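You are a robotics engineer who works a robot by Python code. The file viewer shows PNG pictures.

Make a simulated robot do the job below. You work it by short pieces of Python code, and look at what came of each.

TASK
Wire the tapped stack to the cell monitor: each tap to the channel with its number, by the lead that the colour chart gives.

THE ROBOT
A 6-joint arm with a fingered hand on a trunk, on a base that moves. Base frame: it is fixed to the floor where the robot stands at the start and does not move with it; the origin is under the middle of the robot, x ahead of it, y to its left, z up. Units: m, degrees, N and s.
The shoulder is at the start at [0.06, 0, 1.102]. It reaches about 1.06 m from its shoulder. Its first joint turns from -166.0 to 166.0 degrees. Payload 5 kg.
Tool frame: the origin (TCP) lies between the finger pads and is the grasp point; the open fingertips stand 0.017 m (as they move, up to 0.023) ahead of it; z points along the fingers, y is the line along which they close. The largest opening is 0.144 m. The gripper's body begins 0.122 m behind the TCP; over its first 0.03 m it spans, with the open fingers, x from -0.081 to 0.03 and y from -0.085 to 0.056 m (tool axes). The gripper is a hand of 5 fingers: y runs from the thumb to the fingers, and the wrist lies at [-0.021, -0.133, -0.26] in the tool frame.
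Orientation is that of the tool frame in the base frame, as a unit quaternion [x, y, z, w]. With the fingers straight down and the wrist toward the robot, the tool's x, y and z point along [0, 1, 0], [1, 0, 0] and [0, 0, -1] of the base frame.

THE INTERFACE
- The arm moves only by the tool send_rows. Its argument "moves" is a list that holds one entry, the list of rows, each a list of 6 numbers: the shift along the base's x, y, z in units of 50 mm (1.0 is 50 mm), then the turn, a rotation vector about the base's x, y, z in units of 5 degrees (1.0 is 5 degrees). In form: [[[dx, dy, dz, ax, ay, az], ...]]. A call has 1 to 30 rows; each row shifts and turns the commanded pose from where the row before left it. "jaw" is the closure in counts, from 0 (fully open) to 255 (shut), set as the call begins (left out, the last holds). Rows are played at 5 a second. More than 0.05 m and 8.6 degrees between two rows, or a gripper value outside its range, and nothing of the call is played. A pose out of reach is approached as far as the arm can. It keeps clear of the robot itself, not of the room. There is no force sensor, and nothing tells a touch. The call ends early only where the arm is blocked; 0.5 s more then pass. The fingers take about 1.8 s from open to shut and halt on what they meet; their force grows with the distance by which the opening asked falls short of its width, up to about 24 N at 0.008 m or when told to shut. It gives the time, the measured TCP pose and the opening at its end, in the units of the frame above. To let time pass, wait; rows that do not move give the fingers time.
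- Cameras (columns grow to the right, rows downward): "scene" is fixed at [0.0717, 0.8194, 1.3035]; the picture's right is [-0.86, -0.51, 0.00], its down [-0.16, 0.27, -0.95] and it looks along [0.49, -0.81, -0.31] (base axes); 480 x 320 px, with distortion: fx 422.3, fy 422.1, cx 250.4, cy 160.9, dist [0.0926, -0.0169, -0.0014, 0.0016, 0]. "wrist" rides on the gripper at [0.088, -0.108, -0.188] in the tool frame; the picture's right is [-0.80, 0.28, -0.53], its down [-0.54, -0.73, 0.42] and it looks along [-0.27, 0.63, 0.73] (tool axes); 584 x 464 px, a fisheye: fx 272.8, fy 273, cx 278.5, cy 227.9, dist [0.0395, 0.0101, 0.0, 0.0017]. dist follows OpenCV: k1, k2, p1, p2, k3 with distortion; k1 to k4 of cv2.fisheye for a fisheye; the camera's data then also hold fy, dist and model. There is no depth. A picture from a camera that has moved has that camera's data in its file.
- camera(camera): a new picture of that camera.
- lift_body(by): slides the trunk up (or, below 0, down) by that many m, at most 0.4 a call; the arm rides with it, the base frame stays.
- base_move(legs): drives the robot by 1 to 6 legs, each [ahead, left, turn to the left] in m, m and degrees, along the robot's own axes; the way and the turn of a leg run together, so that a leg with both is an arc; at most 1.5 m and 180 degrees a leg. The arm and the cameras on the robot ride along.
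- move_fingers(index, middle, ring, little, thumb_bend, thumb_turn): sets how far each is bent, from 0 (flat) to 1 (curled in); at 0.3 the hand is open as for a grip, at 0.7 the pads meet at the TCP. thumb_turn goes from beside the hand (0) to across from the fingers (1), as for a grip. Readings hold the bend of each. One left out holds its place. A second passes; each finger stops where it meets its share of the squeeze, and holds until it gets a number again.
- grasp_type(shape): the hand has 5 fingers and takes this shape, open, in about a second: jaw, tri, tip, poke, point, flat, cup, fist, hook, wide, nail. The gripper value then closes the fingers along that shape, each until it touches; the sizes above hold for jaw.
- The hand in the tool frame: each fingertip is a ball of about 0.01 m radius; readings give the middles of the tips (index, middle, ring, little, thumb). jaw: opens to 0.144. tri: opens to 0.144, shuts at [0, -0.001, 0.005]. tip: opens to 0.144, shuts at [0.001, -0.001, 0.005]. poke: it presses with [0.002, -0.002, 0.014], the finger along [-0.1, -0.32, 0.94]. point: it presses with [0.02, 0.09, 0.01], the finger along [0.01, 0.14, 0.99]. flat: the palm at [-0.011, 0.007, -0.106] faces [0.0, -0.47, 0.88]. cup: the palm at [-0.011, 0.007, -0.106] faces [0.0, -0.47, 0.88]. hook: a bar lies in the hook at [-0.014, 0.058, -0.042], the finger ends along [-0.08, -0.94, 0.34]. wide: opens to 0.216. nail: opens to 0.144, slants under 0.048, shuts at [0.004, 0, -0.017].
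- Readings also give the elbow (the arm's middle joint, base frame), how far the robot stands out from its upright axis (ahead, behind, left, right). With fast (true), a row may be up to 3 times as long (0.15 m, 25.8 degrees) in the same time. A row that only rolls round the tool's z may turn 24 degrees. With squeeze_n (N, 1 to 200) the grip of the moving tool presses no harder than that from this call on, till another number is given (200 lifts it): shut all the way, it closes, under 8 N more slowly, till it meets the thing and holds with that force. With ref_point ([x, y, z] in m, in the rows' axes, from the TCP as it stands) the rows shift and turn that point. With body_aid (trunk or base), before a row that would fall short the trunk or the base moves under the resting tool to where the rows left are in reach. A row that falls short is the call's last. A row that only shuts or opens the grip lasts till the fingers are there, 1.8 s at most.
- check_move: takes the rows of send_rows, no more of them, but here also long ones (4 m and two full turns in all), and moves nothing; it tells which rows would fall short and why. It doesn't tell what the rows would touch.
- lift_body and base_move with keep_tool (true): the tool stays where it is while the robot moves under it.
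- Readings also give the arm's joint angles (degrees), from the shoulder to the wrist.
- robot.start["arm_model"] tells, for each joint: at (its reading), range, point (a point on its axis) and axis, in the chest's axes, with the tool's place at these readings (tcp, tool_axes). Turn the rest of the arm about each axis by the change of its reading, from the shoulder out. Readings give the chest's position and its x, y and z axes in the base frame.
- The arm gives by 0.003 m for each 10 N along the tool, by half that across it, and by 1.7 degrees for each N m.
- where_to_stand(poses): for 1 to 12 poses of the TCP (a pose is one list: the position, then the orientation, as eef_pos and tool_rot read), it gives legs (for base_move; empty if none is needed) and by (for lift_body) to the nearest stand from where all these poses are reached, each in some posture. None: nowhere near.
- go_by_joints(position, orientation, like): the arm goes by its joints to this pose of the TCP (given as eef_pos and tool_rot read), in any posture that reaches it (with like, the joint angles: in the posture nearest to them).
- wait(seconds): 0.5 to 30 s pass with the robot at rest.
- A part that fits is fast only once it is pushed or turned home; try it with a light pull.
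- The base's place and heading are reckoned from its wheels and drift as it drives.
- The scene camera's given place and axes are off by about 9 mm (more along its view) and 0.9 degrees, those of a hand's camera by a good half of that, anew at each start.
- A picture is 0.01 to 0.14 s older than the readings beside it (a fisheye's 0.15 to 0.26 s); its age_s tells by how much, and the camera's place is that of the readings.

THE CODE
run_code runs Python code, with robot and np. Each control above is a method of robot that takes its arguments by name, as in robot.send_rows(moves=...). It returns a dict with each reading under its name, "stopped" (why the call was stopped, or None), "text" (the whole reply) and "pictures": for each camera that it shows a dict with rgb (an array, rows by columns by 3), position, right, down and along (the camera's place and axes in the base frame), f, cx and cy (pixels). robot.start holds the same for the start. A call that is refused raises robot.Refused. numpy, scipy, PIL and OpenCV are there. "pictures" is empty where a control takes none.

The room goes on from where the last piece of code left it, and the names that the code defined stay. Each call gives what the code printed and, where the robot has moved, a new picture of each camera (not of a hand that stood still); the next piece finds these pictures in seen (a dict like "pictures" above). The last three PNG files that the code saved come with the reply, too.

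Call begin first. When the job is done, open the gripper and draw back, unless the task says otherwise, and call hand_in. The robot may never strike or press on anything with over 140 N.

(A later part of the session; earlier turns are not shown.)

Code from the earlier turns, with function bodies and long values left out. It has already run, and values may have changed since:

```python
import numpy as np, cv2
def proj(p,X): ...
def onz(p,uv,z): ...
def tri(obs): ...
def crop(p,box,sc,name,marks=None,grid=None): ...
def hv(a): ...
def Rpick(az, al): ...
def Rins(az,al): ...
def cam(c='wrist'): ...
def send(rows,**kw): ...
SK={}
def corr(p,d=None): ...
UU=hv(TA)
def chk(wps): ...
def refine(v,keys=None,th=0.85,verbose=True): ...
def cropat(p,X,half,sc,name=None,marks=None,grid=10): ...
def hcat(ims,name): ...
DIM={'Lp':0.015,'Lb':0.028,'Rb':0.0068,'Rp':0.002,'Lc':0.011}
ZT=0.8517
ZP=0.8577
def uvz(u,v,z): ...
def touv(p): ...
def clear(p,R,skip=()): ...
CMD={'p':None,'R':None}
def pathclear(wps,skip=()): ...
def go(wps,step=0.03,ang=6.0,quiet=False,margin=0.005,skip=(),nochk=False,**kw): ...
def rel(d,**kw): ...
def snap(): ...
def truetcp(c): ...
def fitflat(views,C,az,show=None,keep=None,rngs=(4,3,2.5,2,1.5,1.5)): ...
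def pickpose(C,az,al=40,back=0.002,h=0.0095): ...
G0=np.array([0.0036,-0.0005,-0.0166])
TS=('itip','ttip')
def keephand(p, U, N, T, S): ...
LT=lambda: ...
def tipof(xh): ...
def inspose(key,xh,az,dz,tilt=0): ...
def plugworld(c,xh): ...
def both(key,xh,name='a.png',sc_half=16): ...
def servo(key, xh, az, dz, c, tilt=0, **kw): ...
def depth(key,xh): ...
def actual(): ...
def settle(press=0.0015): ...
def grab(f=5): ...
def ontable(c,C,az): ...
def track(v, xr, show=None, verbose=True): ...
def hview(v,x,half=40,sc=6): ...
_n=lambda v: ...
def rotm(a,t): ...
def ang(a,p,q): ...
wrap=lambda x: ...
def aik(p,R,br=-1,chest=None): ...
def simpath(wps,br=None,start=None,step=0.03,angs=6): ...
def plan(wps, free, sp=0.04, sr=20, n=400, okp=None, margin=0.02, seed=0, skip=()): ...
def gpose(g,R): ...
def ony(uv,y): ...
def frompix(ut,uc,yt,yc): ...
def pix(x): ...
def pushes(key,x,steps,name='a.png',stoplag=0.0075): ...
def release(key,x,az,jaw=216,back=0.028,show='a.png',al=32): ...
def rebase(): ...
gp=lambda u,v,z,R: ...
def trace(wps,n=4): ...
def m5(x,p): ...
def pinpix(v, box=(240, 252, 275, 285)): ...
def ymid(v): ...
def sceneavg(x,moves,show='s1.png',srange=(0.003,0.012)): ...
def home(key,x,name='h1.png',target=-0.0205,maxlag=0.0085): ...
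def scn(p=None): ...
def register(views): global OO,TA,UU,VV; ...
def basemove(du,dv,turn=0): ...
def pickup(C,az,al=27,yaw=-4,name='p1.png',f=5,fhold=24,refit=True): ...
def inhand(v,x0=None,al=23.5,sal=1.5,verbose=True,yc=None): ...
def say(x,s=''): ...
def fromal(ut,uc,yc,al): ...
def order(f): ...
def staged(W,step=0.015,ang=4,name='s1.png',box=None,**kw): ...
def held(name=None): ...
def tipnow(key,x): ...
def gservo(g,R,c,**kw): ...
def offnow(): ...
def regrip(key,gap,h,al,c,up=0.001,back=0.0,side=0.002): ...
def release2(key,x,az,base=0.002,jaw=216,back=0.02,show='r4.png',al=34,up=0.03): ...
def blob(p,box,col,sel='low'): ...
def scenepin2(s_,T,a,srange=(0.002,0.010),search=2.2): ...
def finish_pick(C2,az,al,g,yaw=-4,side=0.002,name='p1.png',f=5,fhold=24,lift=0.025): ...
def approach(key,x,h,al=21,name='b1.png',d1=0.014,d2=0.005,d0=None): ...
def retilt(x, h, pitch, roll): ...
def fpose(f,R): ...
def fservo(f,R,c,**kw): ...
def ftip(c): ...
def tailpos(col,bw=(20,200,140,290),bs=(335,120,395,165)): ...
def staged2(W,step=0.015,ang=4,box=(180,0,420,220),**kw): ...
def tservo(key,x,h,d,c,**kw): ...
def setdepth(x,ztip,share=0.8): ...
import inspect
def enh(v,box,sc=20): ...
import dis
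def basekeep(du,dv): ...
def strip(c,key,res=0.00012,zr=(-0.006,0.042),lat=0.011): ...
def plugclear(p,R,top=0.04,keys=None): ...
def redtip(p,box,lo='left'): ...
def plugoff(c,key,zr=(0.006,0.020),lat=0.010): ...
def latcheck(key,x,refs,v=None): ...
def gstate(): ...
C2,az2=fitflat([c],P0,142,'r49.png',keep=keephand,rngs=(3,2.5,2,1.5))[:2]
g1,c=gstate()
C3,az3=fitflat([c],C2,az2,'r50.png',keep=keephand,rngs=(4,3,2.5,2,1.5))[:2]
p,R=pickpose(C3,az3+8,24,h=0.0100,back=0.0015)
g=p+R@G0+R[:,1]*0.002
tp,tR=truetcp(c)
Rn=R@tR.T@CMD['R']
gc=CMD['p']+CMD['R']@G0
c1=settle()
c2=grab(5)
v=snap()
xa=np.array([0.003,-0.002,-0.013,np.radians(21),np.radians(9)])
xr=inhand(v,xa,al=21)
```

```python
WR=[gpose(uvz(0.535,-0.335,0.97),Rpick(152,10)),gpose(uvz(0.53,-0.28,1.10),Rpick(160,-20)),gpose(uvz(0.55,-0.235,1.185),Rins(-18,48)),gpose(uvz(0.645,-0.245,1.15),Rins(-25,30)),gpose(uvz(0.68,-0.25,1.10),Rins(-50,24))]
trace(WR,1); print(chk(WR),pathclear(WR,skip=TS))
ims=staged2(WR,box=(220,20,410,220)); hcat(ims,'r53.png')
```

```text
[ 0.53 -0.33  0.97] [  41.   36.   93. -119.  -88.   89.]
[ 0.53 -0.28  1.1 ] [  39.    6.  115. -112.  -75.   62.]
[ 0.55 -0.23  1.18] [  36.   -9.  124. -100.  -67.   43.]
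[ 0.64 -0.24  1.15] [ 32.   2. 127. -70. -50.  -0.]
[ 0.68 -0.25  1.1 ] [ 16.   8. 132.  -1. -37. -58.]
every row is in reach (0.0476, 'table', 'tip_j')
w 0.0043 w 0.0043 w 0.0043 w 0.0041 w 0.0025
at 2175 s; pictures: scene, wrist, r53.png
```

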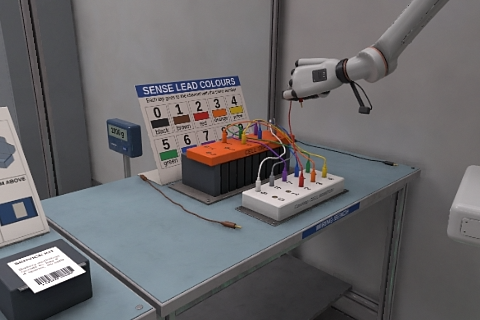

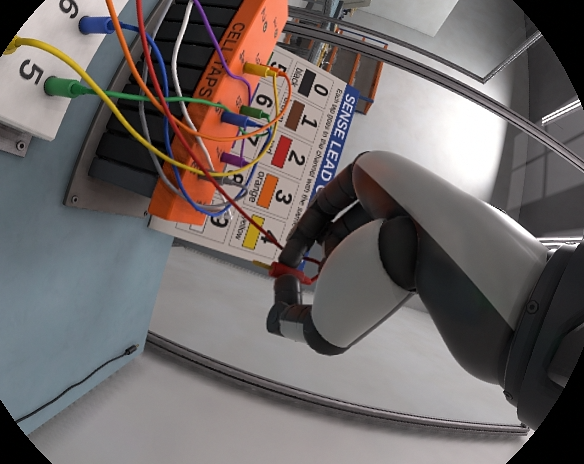

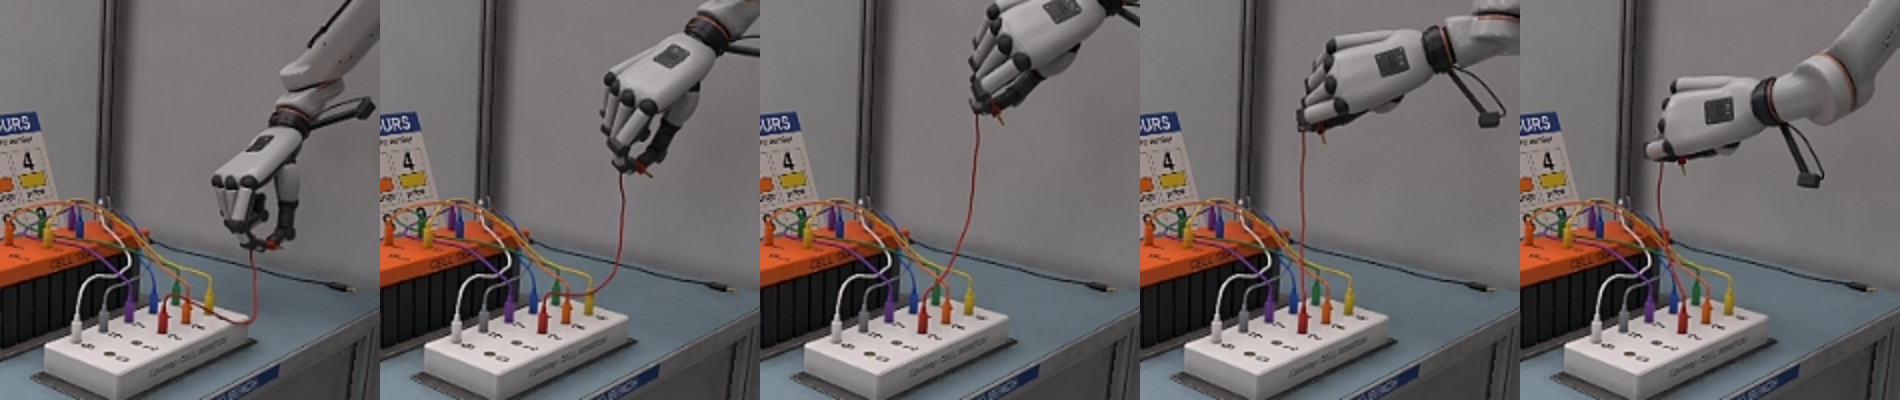

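```python
WR2=[gpose(uvz(0.665,-0.27,1.08),Rins(-88,21)),gpose(uvz(0.66,-0.15,1.08),Rins(-90,21)),gpose(uvz(0.685,-0.03,1.07),Rins(-85,21)),gpose(uvz(0.72,0.018,1.055),Rins(-55,22))]
trace(WR2,1); print(chk(WR2),pathclear(WR2,skip=TS))
ims=staged2(WR2); hcat(ims,'r54.png')
v=snap(); xr=inhand(v,np.array([0.003,-0.002,-0.011,np.radians(24),np.radians(2)]),al=24); hcat([hview(v,xr),crop(v,(170,190,330,400),3,None)],'r55.png')
```

```text
[ 0.66 -0.27  1.08] [ -2.  20. 122.  85. -62. -97.]
[ 0.66 -0.15  1.08] [ -16.   26.  112.  105.  -73. -100.]
[ 0.68 -0.03  1.07] [ -25.   35.   99.  111.  -76. -104.]
[0.72 0.02 1.06] [-20.  29. 111.  67. -50. -96.]
every row is in reach (0.0675, 'cover', 'idip')
w 0.0025 w 0.0025 w 0.0022 w 0.0017 plug C [  3.6  -3.  -13.3] alpha 29.2 yaw 6.8 tip [30.4  0.6  1.6] r -10.1 px [[252.2, 259.8], [285.5, 273.7]] res 0.29 w 0.002
at 2186 s; pictures: scene, wrist, r54.png, r55.png
```

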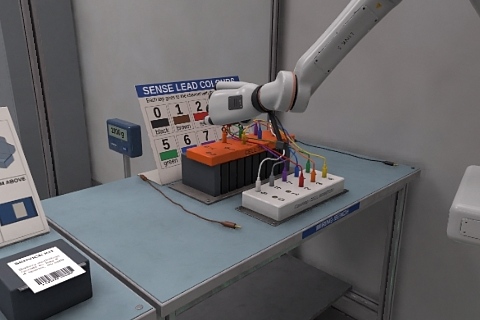

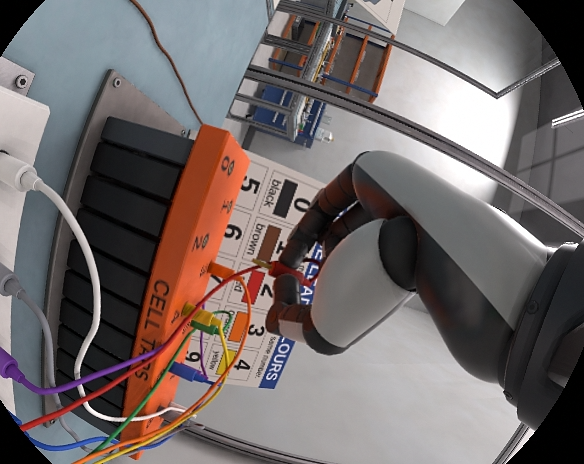

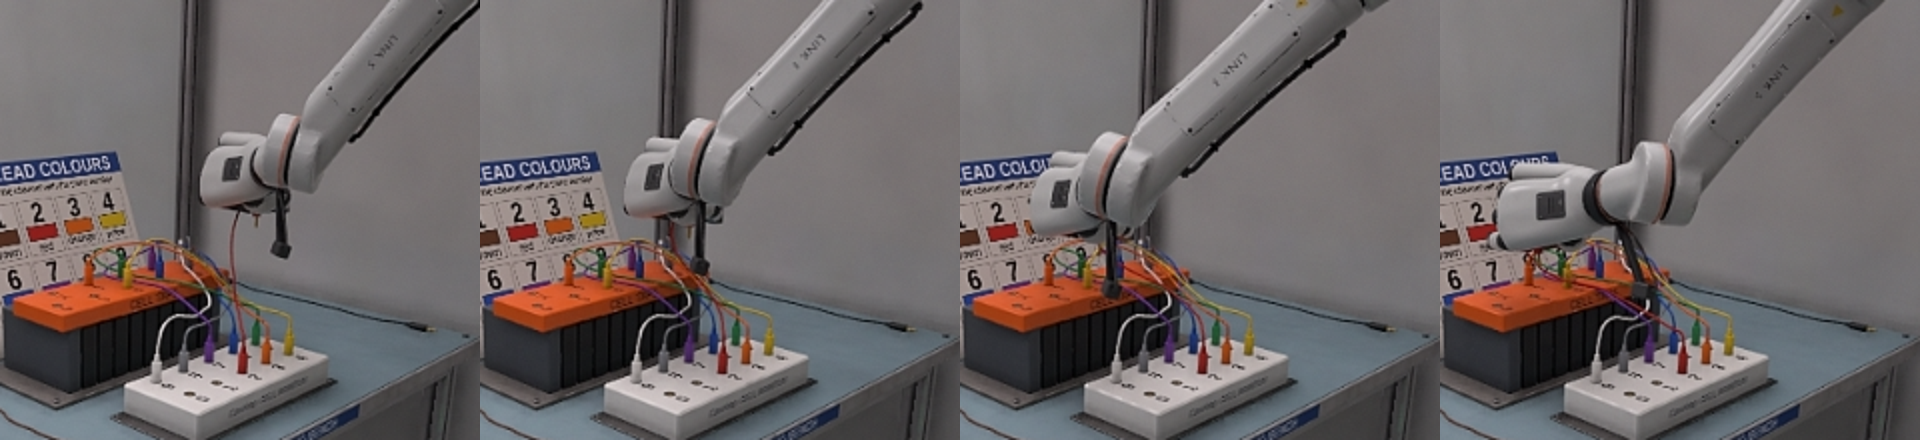

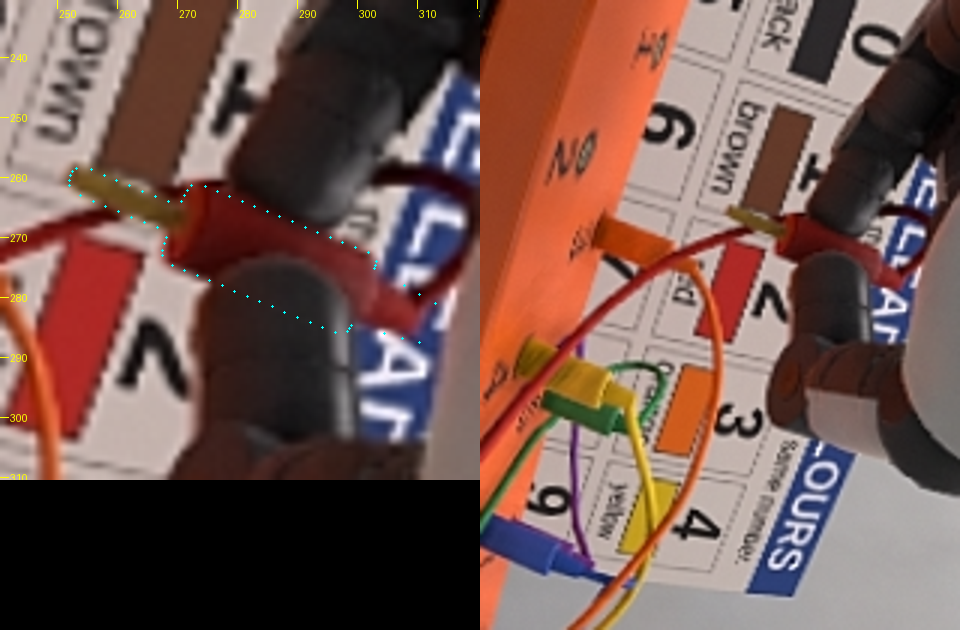

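```python
h=-48
xr=inhand(v,xr,al=25,sal=0.5)
p,R=inspose('T2',xr,h,0.03); print(clear(*inspose('T2',xr,h,-0.0172))[:2],plugclear(*inspose('T2',xr,h,-0.0172),0.045))
go([(p-hv(h)*0.006,R)],step=0.01,skip=TS,quiet=True)
c=refine(snap()); s0=scn(); T,a=plugworld(c,xr); im0=cropat(s0,T-a*0.012,12,30,None,marks=[proj(s0,T),proj(s0,T-a*0.0172),proj(s0,T-a*0.03)])
servo('T2',xr,h,0.016,c,step=0.005,skip=TS,margin=0,quiet=True)
v=snap(); xr=inhand(v,xr,al=25,sal=0.5); c=refine(v); s_=scn(); T,a=plugworld(c,xr); im1=cropat(s_,T-a*0.012,12,30,None,marks=[proj(s_,T),proj(s_,T-a*0.0172),proj(s_,SK['T2'])])
hcat([im0,im1,crop(v,(210,220,330,340),5,None)],'r56.png')
```

```text
plug C [  3.6  -3.  -13.3] alpha 29.1 yaw 6.7 tip [30.4  0.6  1.6] r -10.1 px [[252.2, 259.9], [285.5, 273.7]] res 0.28 w 0.002
[(0.001, 'cover', 'idip'), (0.019, 'stack', 'idip')] [(0.0287, 'T4', 12), (0.0485, 'T3', 1)]
refine 2 rms 0.01 [ 0.6 -0.9 -0.3] [0.17 0.1  0.04]
plug C [  9.  -10.1 -25.3] alpha 25.0 yaw 4.6 tip [ 37.   -7.6 -12.2] r -25.5 px [[249.8, 258.3], [285.9, 273.4]] res 0.19 w 0.0024
refine 2 rms 0.02 [ 0.2 -0.1 -1. ] [ 0.05  0.02 -0.01]
at 2189 s; pictures: scene, wrist
```

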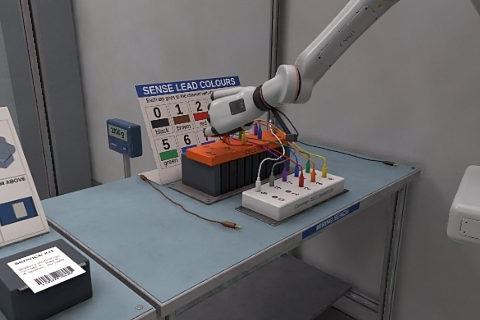

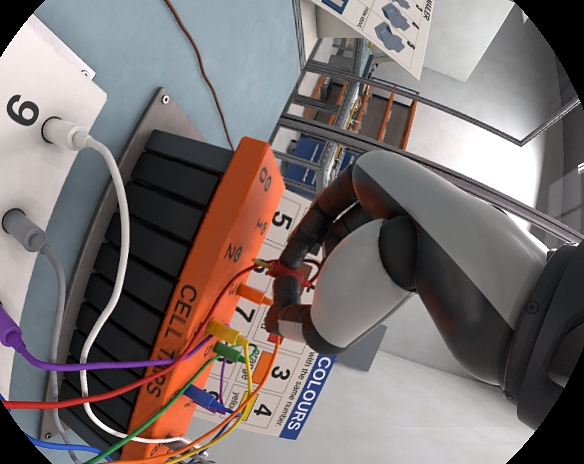

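```python
xr=np.array([0.0036,-0.003,-0.0133,np.radians(29),np.radians(6.7)])
T,a=plugworld(c,xr); print(np.round((touv(T)-touv(SK['T2']))*1000,1))
im1=cropat(s_,T-a*0.008,12,26,None,marks=[proj(s_,T),proj(s_,T-a*0.0172),proj(s_,SK['T2'])])
hcat([im0.resize((624,624)),im1,hview(v,xr,half=44,sc=7)],'r57.png')
```

```text
[ 0.2  0.2 14.1]
at 2189 s; pictures: r57.png
```

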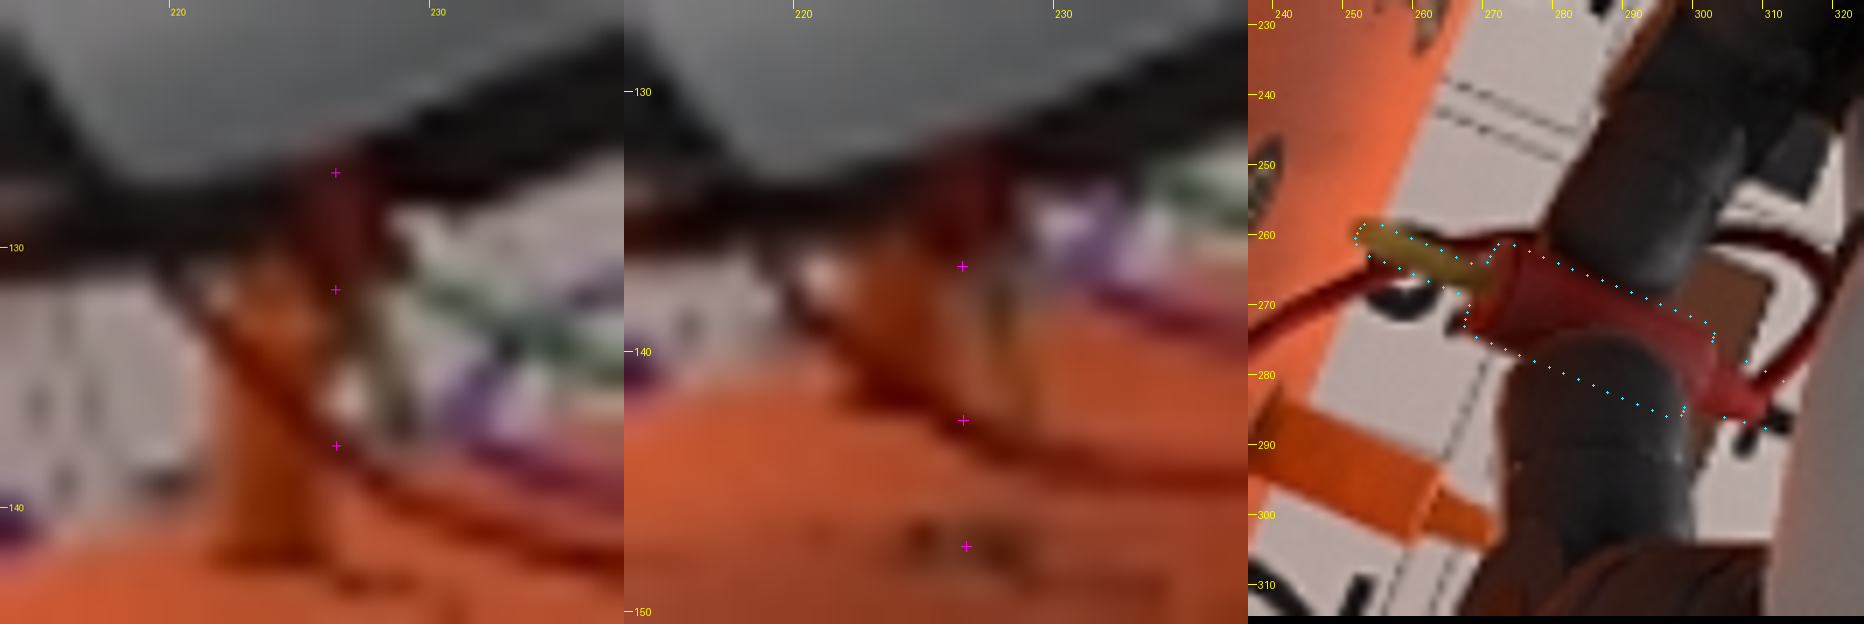

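```python
def slidepts(c,s_,x,dtip,dfront):
    T,a=plugworld(c,x); F=T-a*DIM['Lp']; o=c['position']; out=[]
    for P,dx in((T,dtip),(F,dfront)):
        w=(P-o)/np.linalg.norm(P-o); k=dx/((proj(s_,P+w*0.001)[0]-proj(s_,P)[0])/0.001); out.append(P+w*k)
    a2=out[0]-out[1]; a2/=np.linalg.norm(a2); tp,tR=truetcp(c); Tt=tR.T@(out[0]-tp); at=tR.T@a2
    x2=np.r_[Tt-at*LT(),np.arctan2(at[2],at[0]),np.arcsin(at[1])]; say(x2); return x2
x2=slidepts(c,s_,xr,2.45,1.05)
x3=slidepts(c,s_,xr,2.45,1.3)
hcat([hview(v,x2,half=44,sc=7),hview(v,x3,half=44,sc=7)],'r58.png')
for xx in (x2,x3):
    for d in (-0.005,-0.012): print(clear(*inspose('T2',xx,h,d))[:3])
```

```text
plug C [  2.8  -2.7 -12.9] alpha 10.3 yaw -3.9 tip [33.2 -4.8 -7.4] r -19.6 px [[252.1, 259.8], [286.0, 273.9]] 
plug C [  3.1  -3.7 -14.7] alpha 13.6 yaw -2.1 tip [33.2 -4.8 -7.4] r -19.6 px [[252.1, 259.8], [286.5, 274.2]] 
[(0.0128, 'cover', 'tip_j'), (0.0235, 'monitor', 'cam'), (0.0312, 'stack', 'tip_j')]
[(0.0059, 'cover', 'tip_j'), (0.0165, 'monitor', 'cam'), (0.0243, 'stack', 'tip_j')]
[(0.0148, 'cover', 'tip_j'), (0.0331, 'stack', 'tip_j'), (0.0387, 'monitor', 'cam')]
[(0.0078, 'cover', 'tip_j'), (0.0261, 'stack', 'tip_j'), (0.0317, 'monitor', 'cam')]
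at 2189 s; pictures: r58.png
```

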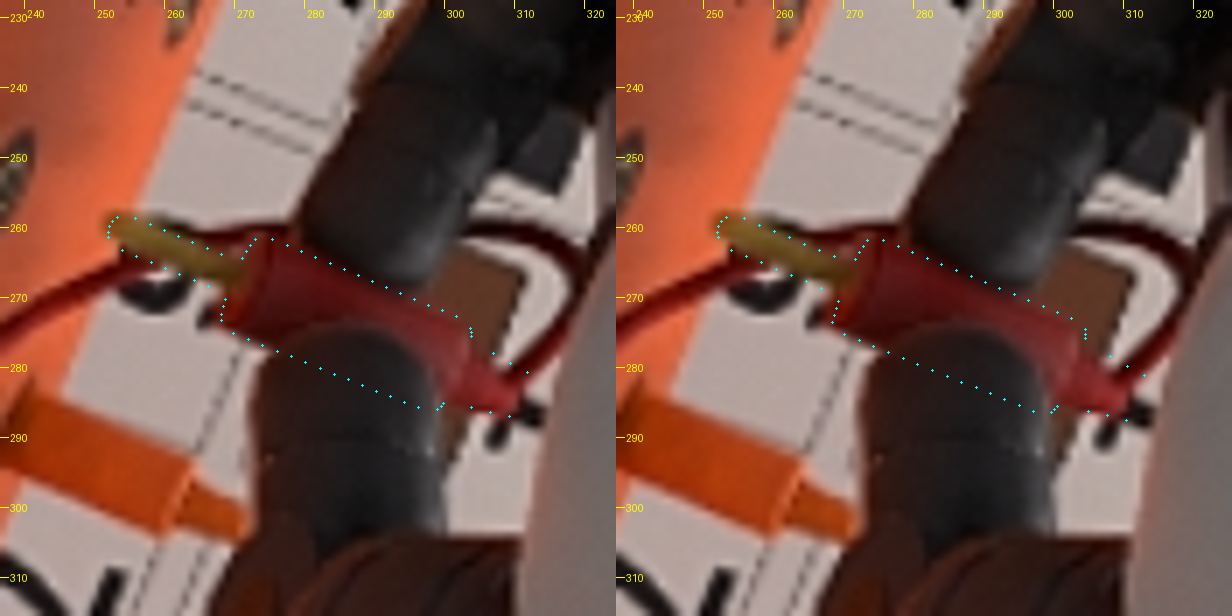

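```python
xr=x3
sc=np.array([(218.5,136.5),(220,138.3),(222,140.2),(224,141.7),(226,142.9),(228,143.9),(230,144.5),(234,145.0),(238,145.0)])
tt=np.linspace(0,len(sc)-1,200); SC=np.c_[np.interp(tt,range(len(sc)),sc[:,0]),np.interp(tt,range(len(sc)),sc[:,1])]
for uw in [(268,262),(254,265),(245,269),(237,274.5),(228,282)]:
    best=min(((sum(np.linalg.norm(e_) for e_ in tri([(c,uw),(s_,tuple(q))])[1]),i) for i,q in enumerate(SC[::4])))
    P,e=tri([(c,uw),(s_,tuple(SC[::4][best[1]]))]); print(uw,np.round((touv(P)-touv(SK['T2']))*1000,1),round(best[0],2),np.round(SC[::4][best[1]],1))
crop(v,(190,215,300,345),6,'r59.png',grid=10)
```

```text
(268, 262) [24.5  3.3 22.9] 0.0 [219.9 138.2]
(254, 265) [16.4 -4.  13.5] 0.0 [223.8 141.5]
(245, 269) [ 11.  -10.3   8.4] 0.1 [226.7 143.2]
(237, 274.5) [  7.9 -17.4   4.5] 0.1 [229.3 144.3]
(228, 282) [ -8.1 -24.6   4.3] 0.1 [234.9 145. ]
at 2189 s; pictures: r59.png
```

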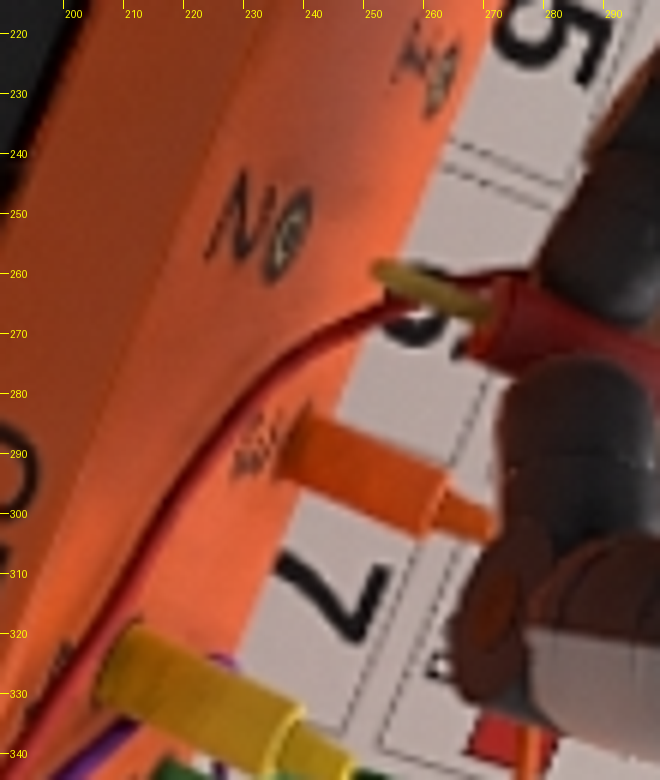

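```python
print(plugclear(*inspose('T2',xr,h,-0.006),0.07,keys=['M9','M8','M2','M7']))
servo('T2',xr,h,0.014,c,step=0.004,ang=2,skip=TS,margin=0,quiet=True)
c=refine(snap()); servo('T2',xr,h,0.006,c,step=0.003,ang=2,skip=TS,margin=0,quiet=True)
c,s_=both('T2',xr,'r60.png',sc_half=10)
T,a=plugworld(c,xr); meas=scenepin2(s_,T,a,(0.002,0.008))
r,e,d,c=latcheck('T2',xr,['T3','T4'])
```

```text
[(0.0357, 'M9', 14), (0.0526, 'M8', 14)]
no sockets
no sockets
Traceback (most recent call last):
  File "code331", line 4, in <module>
    c,s_=both('T2',xr,'r60.png',sc_half=10)
         ~~~~^^^^^^^^^^^^^^^^^^^^^^^^^^^^^^
IndexError: only integers, slices (`:`), ellipsis (`...`), numpy.newaxis (`None`) and integer or boolean arrays are valid indices
at 2194 s; pictures: scene, wrist
```

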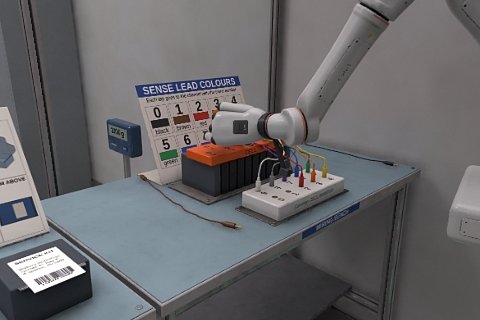

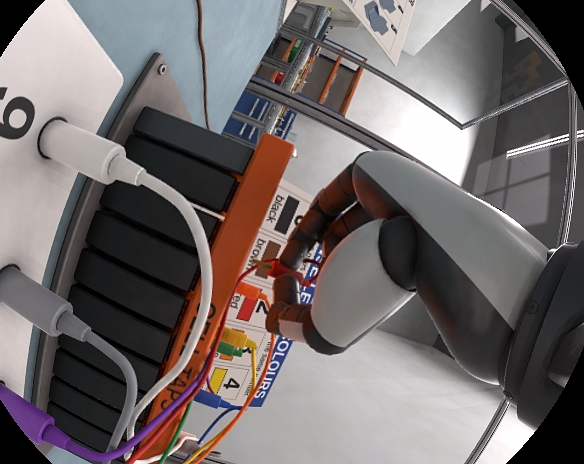

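```python
import types
users=[n for n,f in globals().items() if isinstance(f,types.FunctionType) and 'SC' in f.__code__.co_names]
print(users)
for n in users:
    dis.dis(globals()[n]) if n=='scn' else None
print({k:(v_ if k!='rgb' and k!='lab' else '...') for k,v_ in s_.items()})
```

```text
['scn']
  3           RESUME                   0

  4           LOAD_GLOBAL              1 (corr + NULL)
              LOAD_FAST                0 (p)
              POP_JUMP_IF_NONE         2 (to L1)
              LOAD_FAST                0 (p)
              JUMP_FORWARD            10 (to L2)
      L1:     LOAD_GLOBAL              3 (cam + NULL)
              LOAD_CONST               1 ('scene')
              CALL                     1
      L2:     LOAD_GLOBAL              4 (SC)
              LOAD_CONST               2 ('d')
              BINARY_SUBSCR
              CALL                     2
              STORE_FAST               1 (q)
              LOAD_GLOBAL              6 (WM)
              LOAD_CONST               3 ('R')
              BINARY_SUBSCR
              LOAD_GLOBAL              9 (Rof + NULL)
              LOAD_FAST                1 (q)
              CALL                     1
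              BINARY_OP                4 (@)
              STORE_FAST               2 (R)
              LOAD_GLOBAL              6 (WM)
              LOAD_CONST               3 ('R')
              BINARY_SUBSCR
              LOAD_FAST                1 (q)
              LOAD_CONST               4 ('position')
              BINARY_SUBSCR
              BINARY_OP                4 (@)
              LOAD_GLOBAL              6 (WM)
              LOAD_CONST               5 ('t')
              BINARY_SUBSCR
              BINARY_OP                0 (+)
              LOAD_FAST                1 (q)
              LOAD_CONST               4 ('position')
              STORE_SUBSCR
              LOAD_FAST                2 (R)
              LOAD_ATTR               10 (T)
              UNPACK_SEQUENCE          3
              LOAD_FAST                1 (q)
              LOAD_CONST               6 ('right')
              STORE_SUBSCR
              LOAD_FAST                1 (q)
              LOAD_CONST               7 ('down')
              STORE_SUBSCR
              LOAD_FAST                1 (q)
              LOAD_CONST               8 ('along')
              STORE_SUBSCR
              LOAD_FAST                1 (q)
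              RETURN_VALUE
{'position': array([0.0702, 0.8051, 1.3089]), 'right': array([-0.8583, -0.513 ,  0.0151]), 'down': array([-0.1694,  0.2554, -0.9519]), 'along': array([ 0.4844, -0.8195, -0.3061]), 'f': 422.3, 'cx': 250.4, 'cy': 160.9, 'fy': 422.1, 'dist': array([ 0.0926, -0.0169, -0.0014,  0.0016,  0.    ]), 'model': 'radial', 'age_s': 0.097, 'rgb': '...', 'tp': array([ 0.7261, -0.1591,  1.0189]), 'tR': array([[-0.4214,  0.695 ,  0.5826],
       [ 0.2687,  0.7093, -0.6517],
       [-0.8662, -0.118 , -0.4856]]), 'q': [-14.4, 28.3, 0.0, 110.2, 51.1, -30.4, -100.1], 'tips': [[0.0053, 0.0117, -0.0134], [-0.0123, -0.003, -0.0836], [-0.0351, -0.005, -0.0943], [-0.0528, -0.0074, -0.1014], [0.0019, -0.016, -0.0176]], 'raw': (array([0.0717, 0.8194, 1.3035]), array([[-0.8577, -0.1608,  0.4884],
       [-0.5142,  0.2682, -0.8147],
       [ 0.    , -0.9498, -0.3127]]))}
at 2194 s; pictures: none, as the robot has not moved
```

```python
from scipy.optimize import least_squares
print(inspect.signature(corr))
praw=cam('scene'); ref=s_
def _f(d_):
    global SC
    SC={'d':d_}; q=scn(praw)
    return np.r_[q['position']-ref['position'],q['right']-ref['right'],q['down']-ref['down'],q['along']-ref['along']]
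sol=least_squares(_f,np.zeros(6),x_scale=0.01,xtol=1e-14,ftol=1e-14,gtol=1e-14); SC={'d':sol.x}; print(sol.x,np.abs(sol.fun).max())
SC_BACKUP=sol.x.copy()
used=set()
for n,f in list(globals().items()):
    if isinstance(f,types.FunctionType) and f.__globals__ is globals():
        for ins in dis.get_instructions(f):
            if ins.opname=='LOAD_GLOBAL' and ins.argval in globals() and not callable(globals()[ins.argval]) and not isinstance(globals()[ins.argval],types.ModuleType): used.add(ins.argval)
print(sorted(used))
```

```text
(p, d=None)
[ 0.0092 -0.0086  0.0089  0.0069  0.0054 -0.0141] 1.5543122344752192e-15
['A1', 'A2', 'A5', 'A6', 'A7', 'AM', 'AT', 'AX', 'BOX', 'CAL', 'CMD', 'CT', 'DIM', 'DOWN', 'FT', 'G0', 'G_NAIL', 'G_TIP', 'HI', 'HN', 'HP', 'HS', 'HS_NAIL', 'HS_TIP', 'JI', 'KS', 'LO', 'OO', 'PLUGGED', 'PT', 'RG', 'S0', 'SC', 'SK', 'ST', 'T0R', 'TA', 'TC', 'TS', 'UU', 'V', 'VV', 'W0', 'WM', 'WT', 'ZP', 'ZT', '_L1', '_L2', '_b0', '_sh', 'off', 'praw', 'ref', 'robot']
at 2194 s; pictures: none, as the robot has not moved
```

```python
c,s_=both('T2',xr,'r60.png',sc_half=10)
T,a=plugworld(c,xr); meas=scenepin2(s_,T,a,(0.002,0.008))
r,e,d,c=latcheck('T2',xr,['T3','T4'])
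hcat([strip(c,k) for k in ['T2','T3','T4','M9','M8']],'r61.png')
```

```text
no sockets
tip-socket uvz mm [-0.34 -0.88  6.86] tilt uv deg [0.1 0.1] w 0.0017
scene pin offset px 0.50 (contrast 0.7)
T3 right offset mm 1.55 width 12.9 dist 0.276 -> mrad 5.62 [2.15 2.32]
T4 right offset mm 1.35 width 12.5 dist 0.239 -> mrad 5.65 [1.6  1.92]
tip right of true socket mm -0.55, height 6.9
at 2195 s; pictures: scene, wrist, r60.png, r61.png
```

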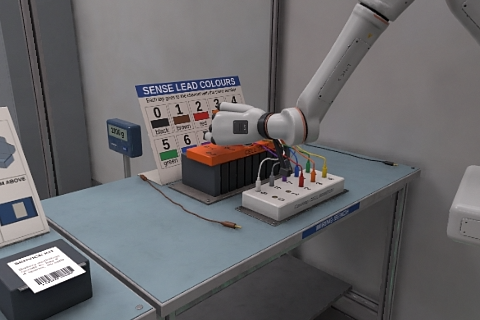

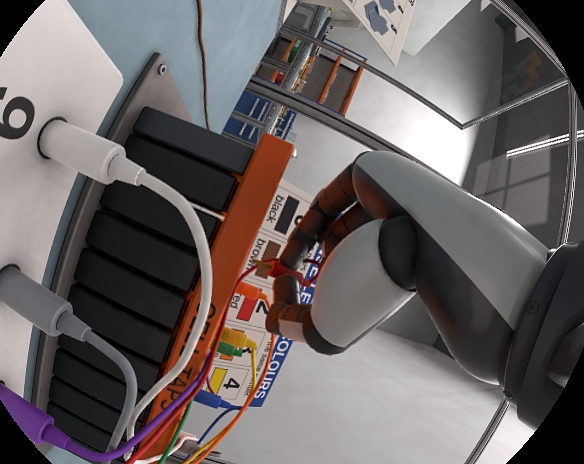

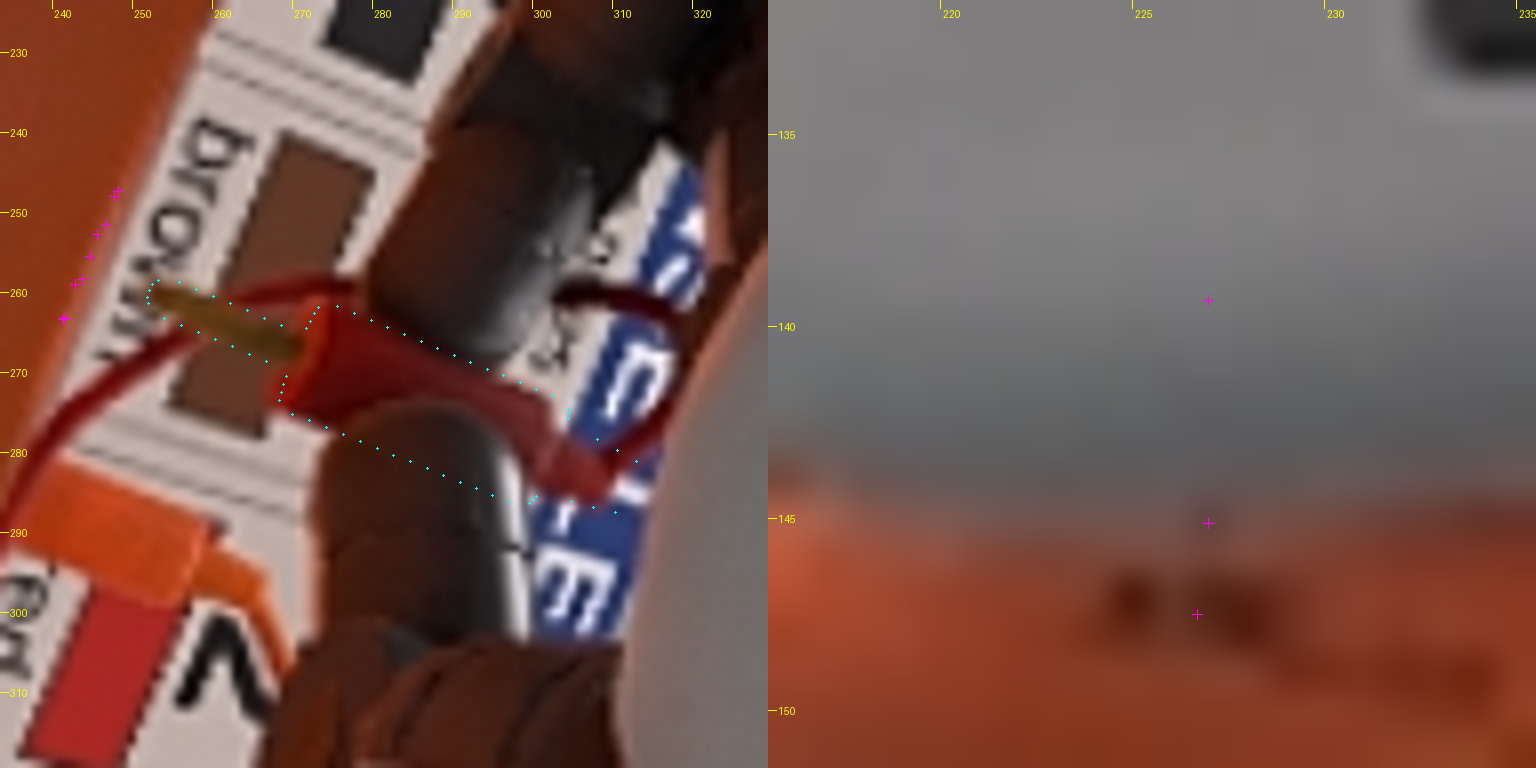

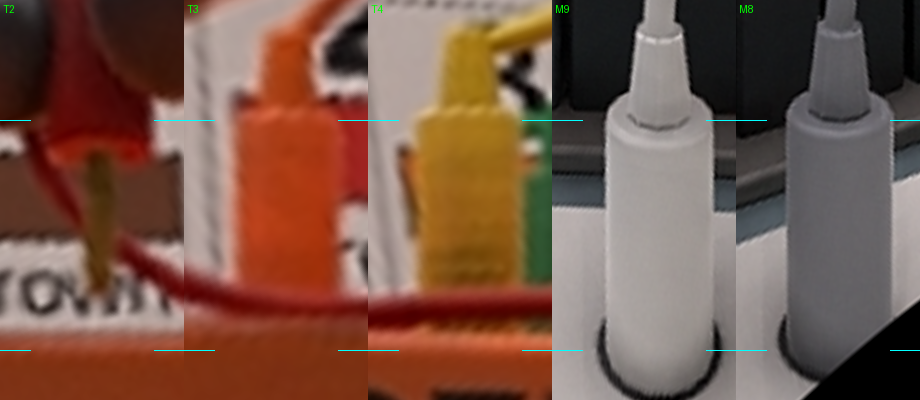

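```python
def pseudo(x,al,yaw=0):
    Tt=tipof(x)[0]; al=np.radians(al); yaw=np.radians(yaw); at=np.array([np.cos(al)*np.cos(yaw),np.sin(yaw),np.sin(al)*np.cos(yaw)])
    return np.r_[Tt-at*LT(),al,yaw]
xp=pseudo(xr,24,0)
rel([0,0,0.004],step=0.003,skip=TS,quiet=True); c=corr(snap())
servo('T2',xp,h,0.008,c,step=0.004,ang=2,skip=TS,margin=0,quiet=True)
v=snap(); c=refine(v); s_=scn(); T,a=plugworld(c,xp); print(np.round((touv(T)-touv(SK['T2']))*1000,1),proj(s_,T),proj(s_,SK['T2']))
hcat([cropat(s_,T-a*0.008,10,32,None,marks=[proj(s_,T),proj(s_,SK['T2'])],grid=2),crop(v,(235,240,295,300),11,None,grid=5)],'r62.png')
```

```text
no sockets
[-1.1 -0.3  7.4] [227.0246 145.0385] [226.6771 147.503 ]
at 2198 s; pictures: scene, wrist, r62.png
```

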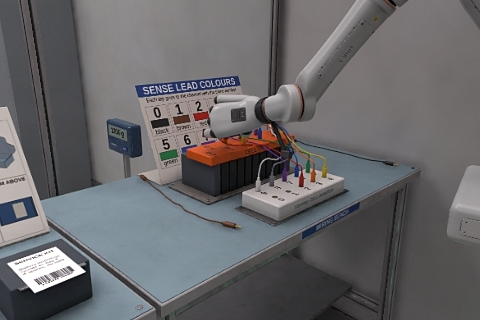

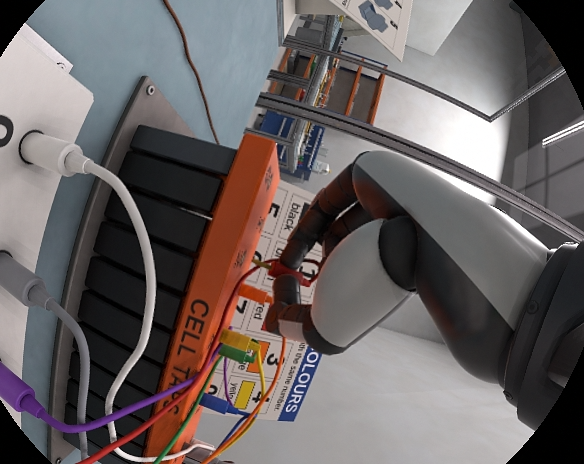

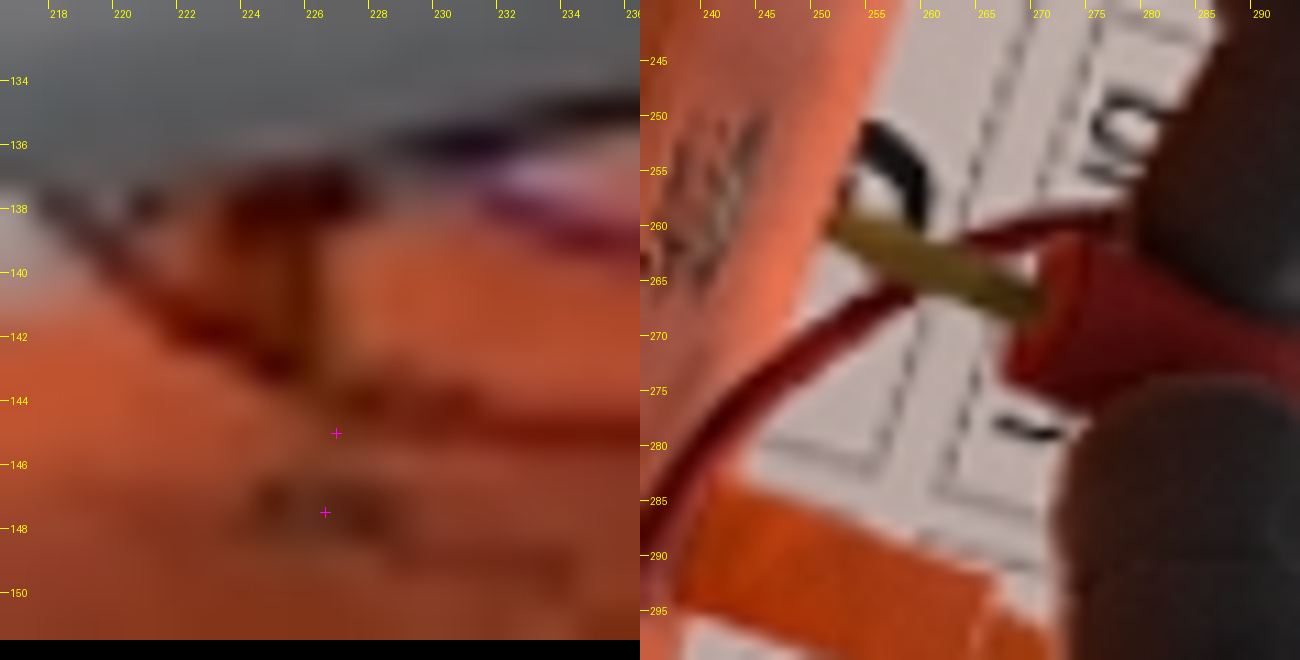

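```python
r,e,d,c=latcheck('T2',xp,['T3','T4'])
rel(-e*r+[0,0,-0.004],step=0.002,skip=TS,margin=-0.004,quiet=True)
r,e,d,c=latcheck('T2',xp,['T3','T4']); s_=scn(); T,a=plugworld(c,xp)
hcat([cropat(s_,T-a*0.008,10,32,None,marks=[proj(s_,SK['T2'])],grid=2),crop(c,(235,240,295,300),11,None,grid=5)],'r63.png')
```

```text
T3 right offset mm 1.75 width 12.7 dist 0.275 -> mrad 6.35 [2.38 2.77]
T4 right offset mm 1.90 width 13.0 dist 0.238 -> mrad 7.97 [1.89 1.95]
tip right of true socket mm -1.49, height 7.3
T3 right offset mm 0.05 width 12.5 dist 0.274 -> mrad 0.18 [2.54 2.78]
T4 right offset mm 0.05 width 12.9 dist 0.237 -> mrad 0.21 [2.13 1.76]
tip right of true socket mm -0.04, height 4.3
at 2200 s; pictures: scene, wrist, r63.png
```

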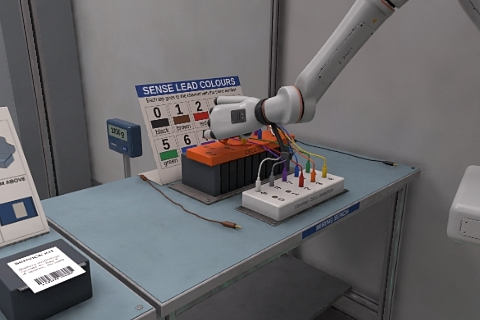

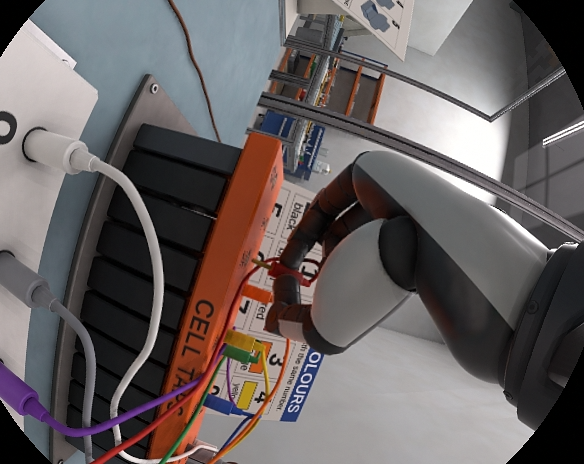

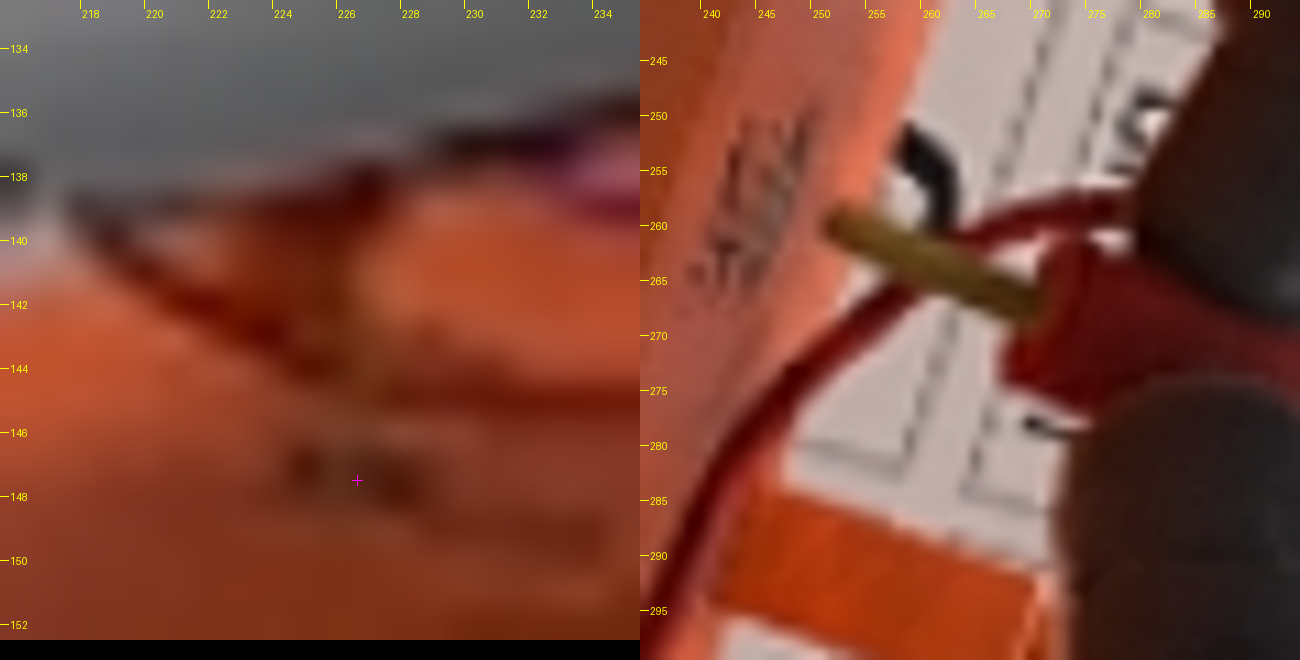

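```python
rel(UU*0.0007+[0,0,-0.0032],step=0.0015,skip=TS,nochk=True,margin=-0.012,quiet=True); c,z,zc=depth('T2',xp); ims=[hview(c,xr,half=36,sc=7)]
rel([0,0,-0.003],step=0.0015,skip=TS,nochk=True,margin=-0.012,quiet=True); c,z,zc=depth('T2',xp); ims.append(hview(c,xr,half=36,sc=7))
s_=scn(); ims.append(cropat(s_,SK['T2']+[0,0,0.008],8,31,None,marks=[proj(s_,SK['T2'])],grid=2))
hcat(ims,'r64.png')
```

```text
cmd [-0.5 -2.6  2.5] read [ 0.5 -1.8  0.7] cam [ 1.1 -1.3  1. ] 0.0022
cmd [-0.5 -2.6 -0.5] read [ 0.6 -1.5 -0.4] cam [ 1.2 -1.9 -1.3] 0.002
at 2203 s; pictures: scene, wrist, r64.png
```

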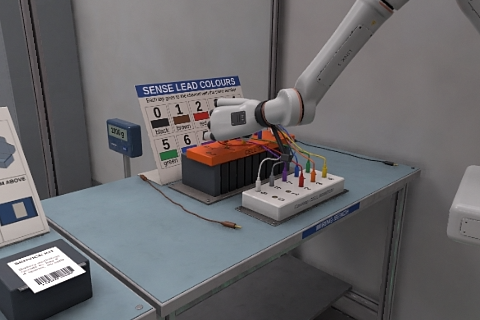

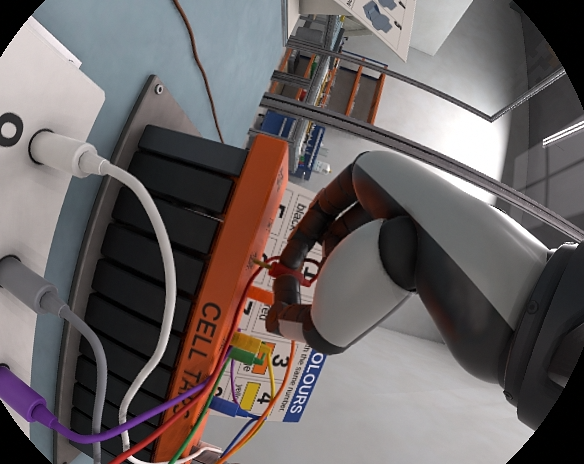

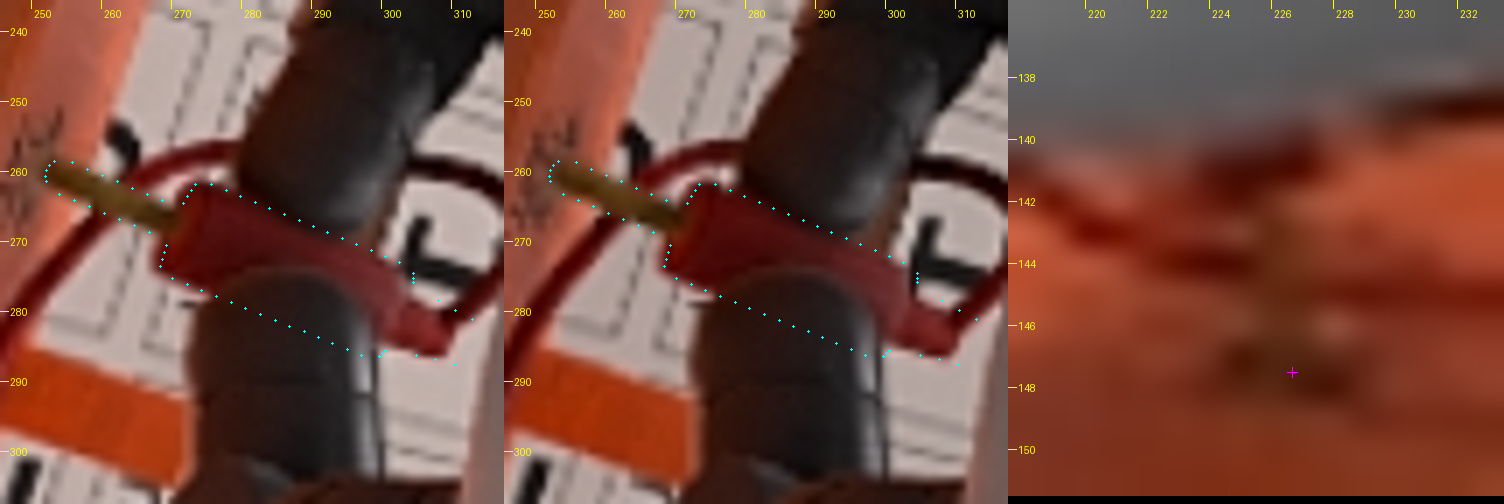

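```python
ims=[]; ims2=[]
yy=CMD['R'][:,1]*np.array([1,1,0])
for k,(b,dz) in enumerate([(0.0,0.001),(0.003,0.0005),(0.003,0.0005),(0.002,0.0005)]):
    rel(-hv(h)*b-yy*b*0.12-[0,0,dz],step=0.001,skip=TS,nochk=True,margin=-0.012,quiet=True); c,z,zc=depth('T2',xp); ims.append(hview(c,xr,half=36,sc=7))
    s_=scn(); ims2.append(cropat(s_,SK['T2']+[0,0,0.008],8,31,None,marks=[proj(s_,SK['T2'])],grid=2))
hcat(ims,'r65.png'); hcat(ims2,'r66.png')
```

```text
cmd [-0.5 -2.6 -1.5] read [ 0.6 -2.3 -2.1] cam [ 0.8 -2.1 -2.8] 0.0018
cmd [-3.2 -1.2 -2. ] read [-1.  -0.9 -2.4] cam [-0.9  0.9 -2. ] 0.0014
cmd [-5.9  0.2 -2.5] read [-2.9  0.9 -3.1] cam [-3.  -0.1 -1.8] 0.0013
cmd [-7.6  1.2 -3. ] read [-6.5  2.8 -3.3] cam [-6.   2.4 -2.6] 0.0013
at 2209 s; pictures: scene, wrist, r66.png
```

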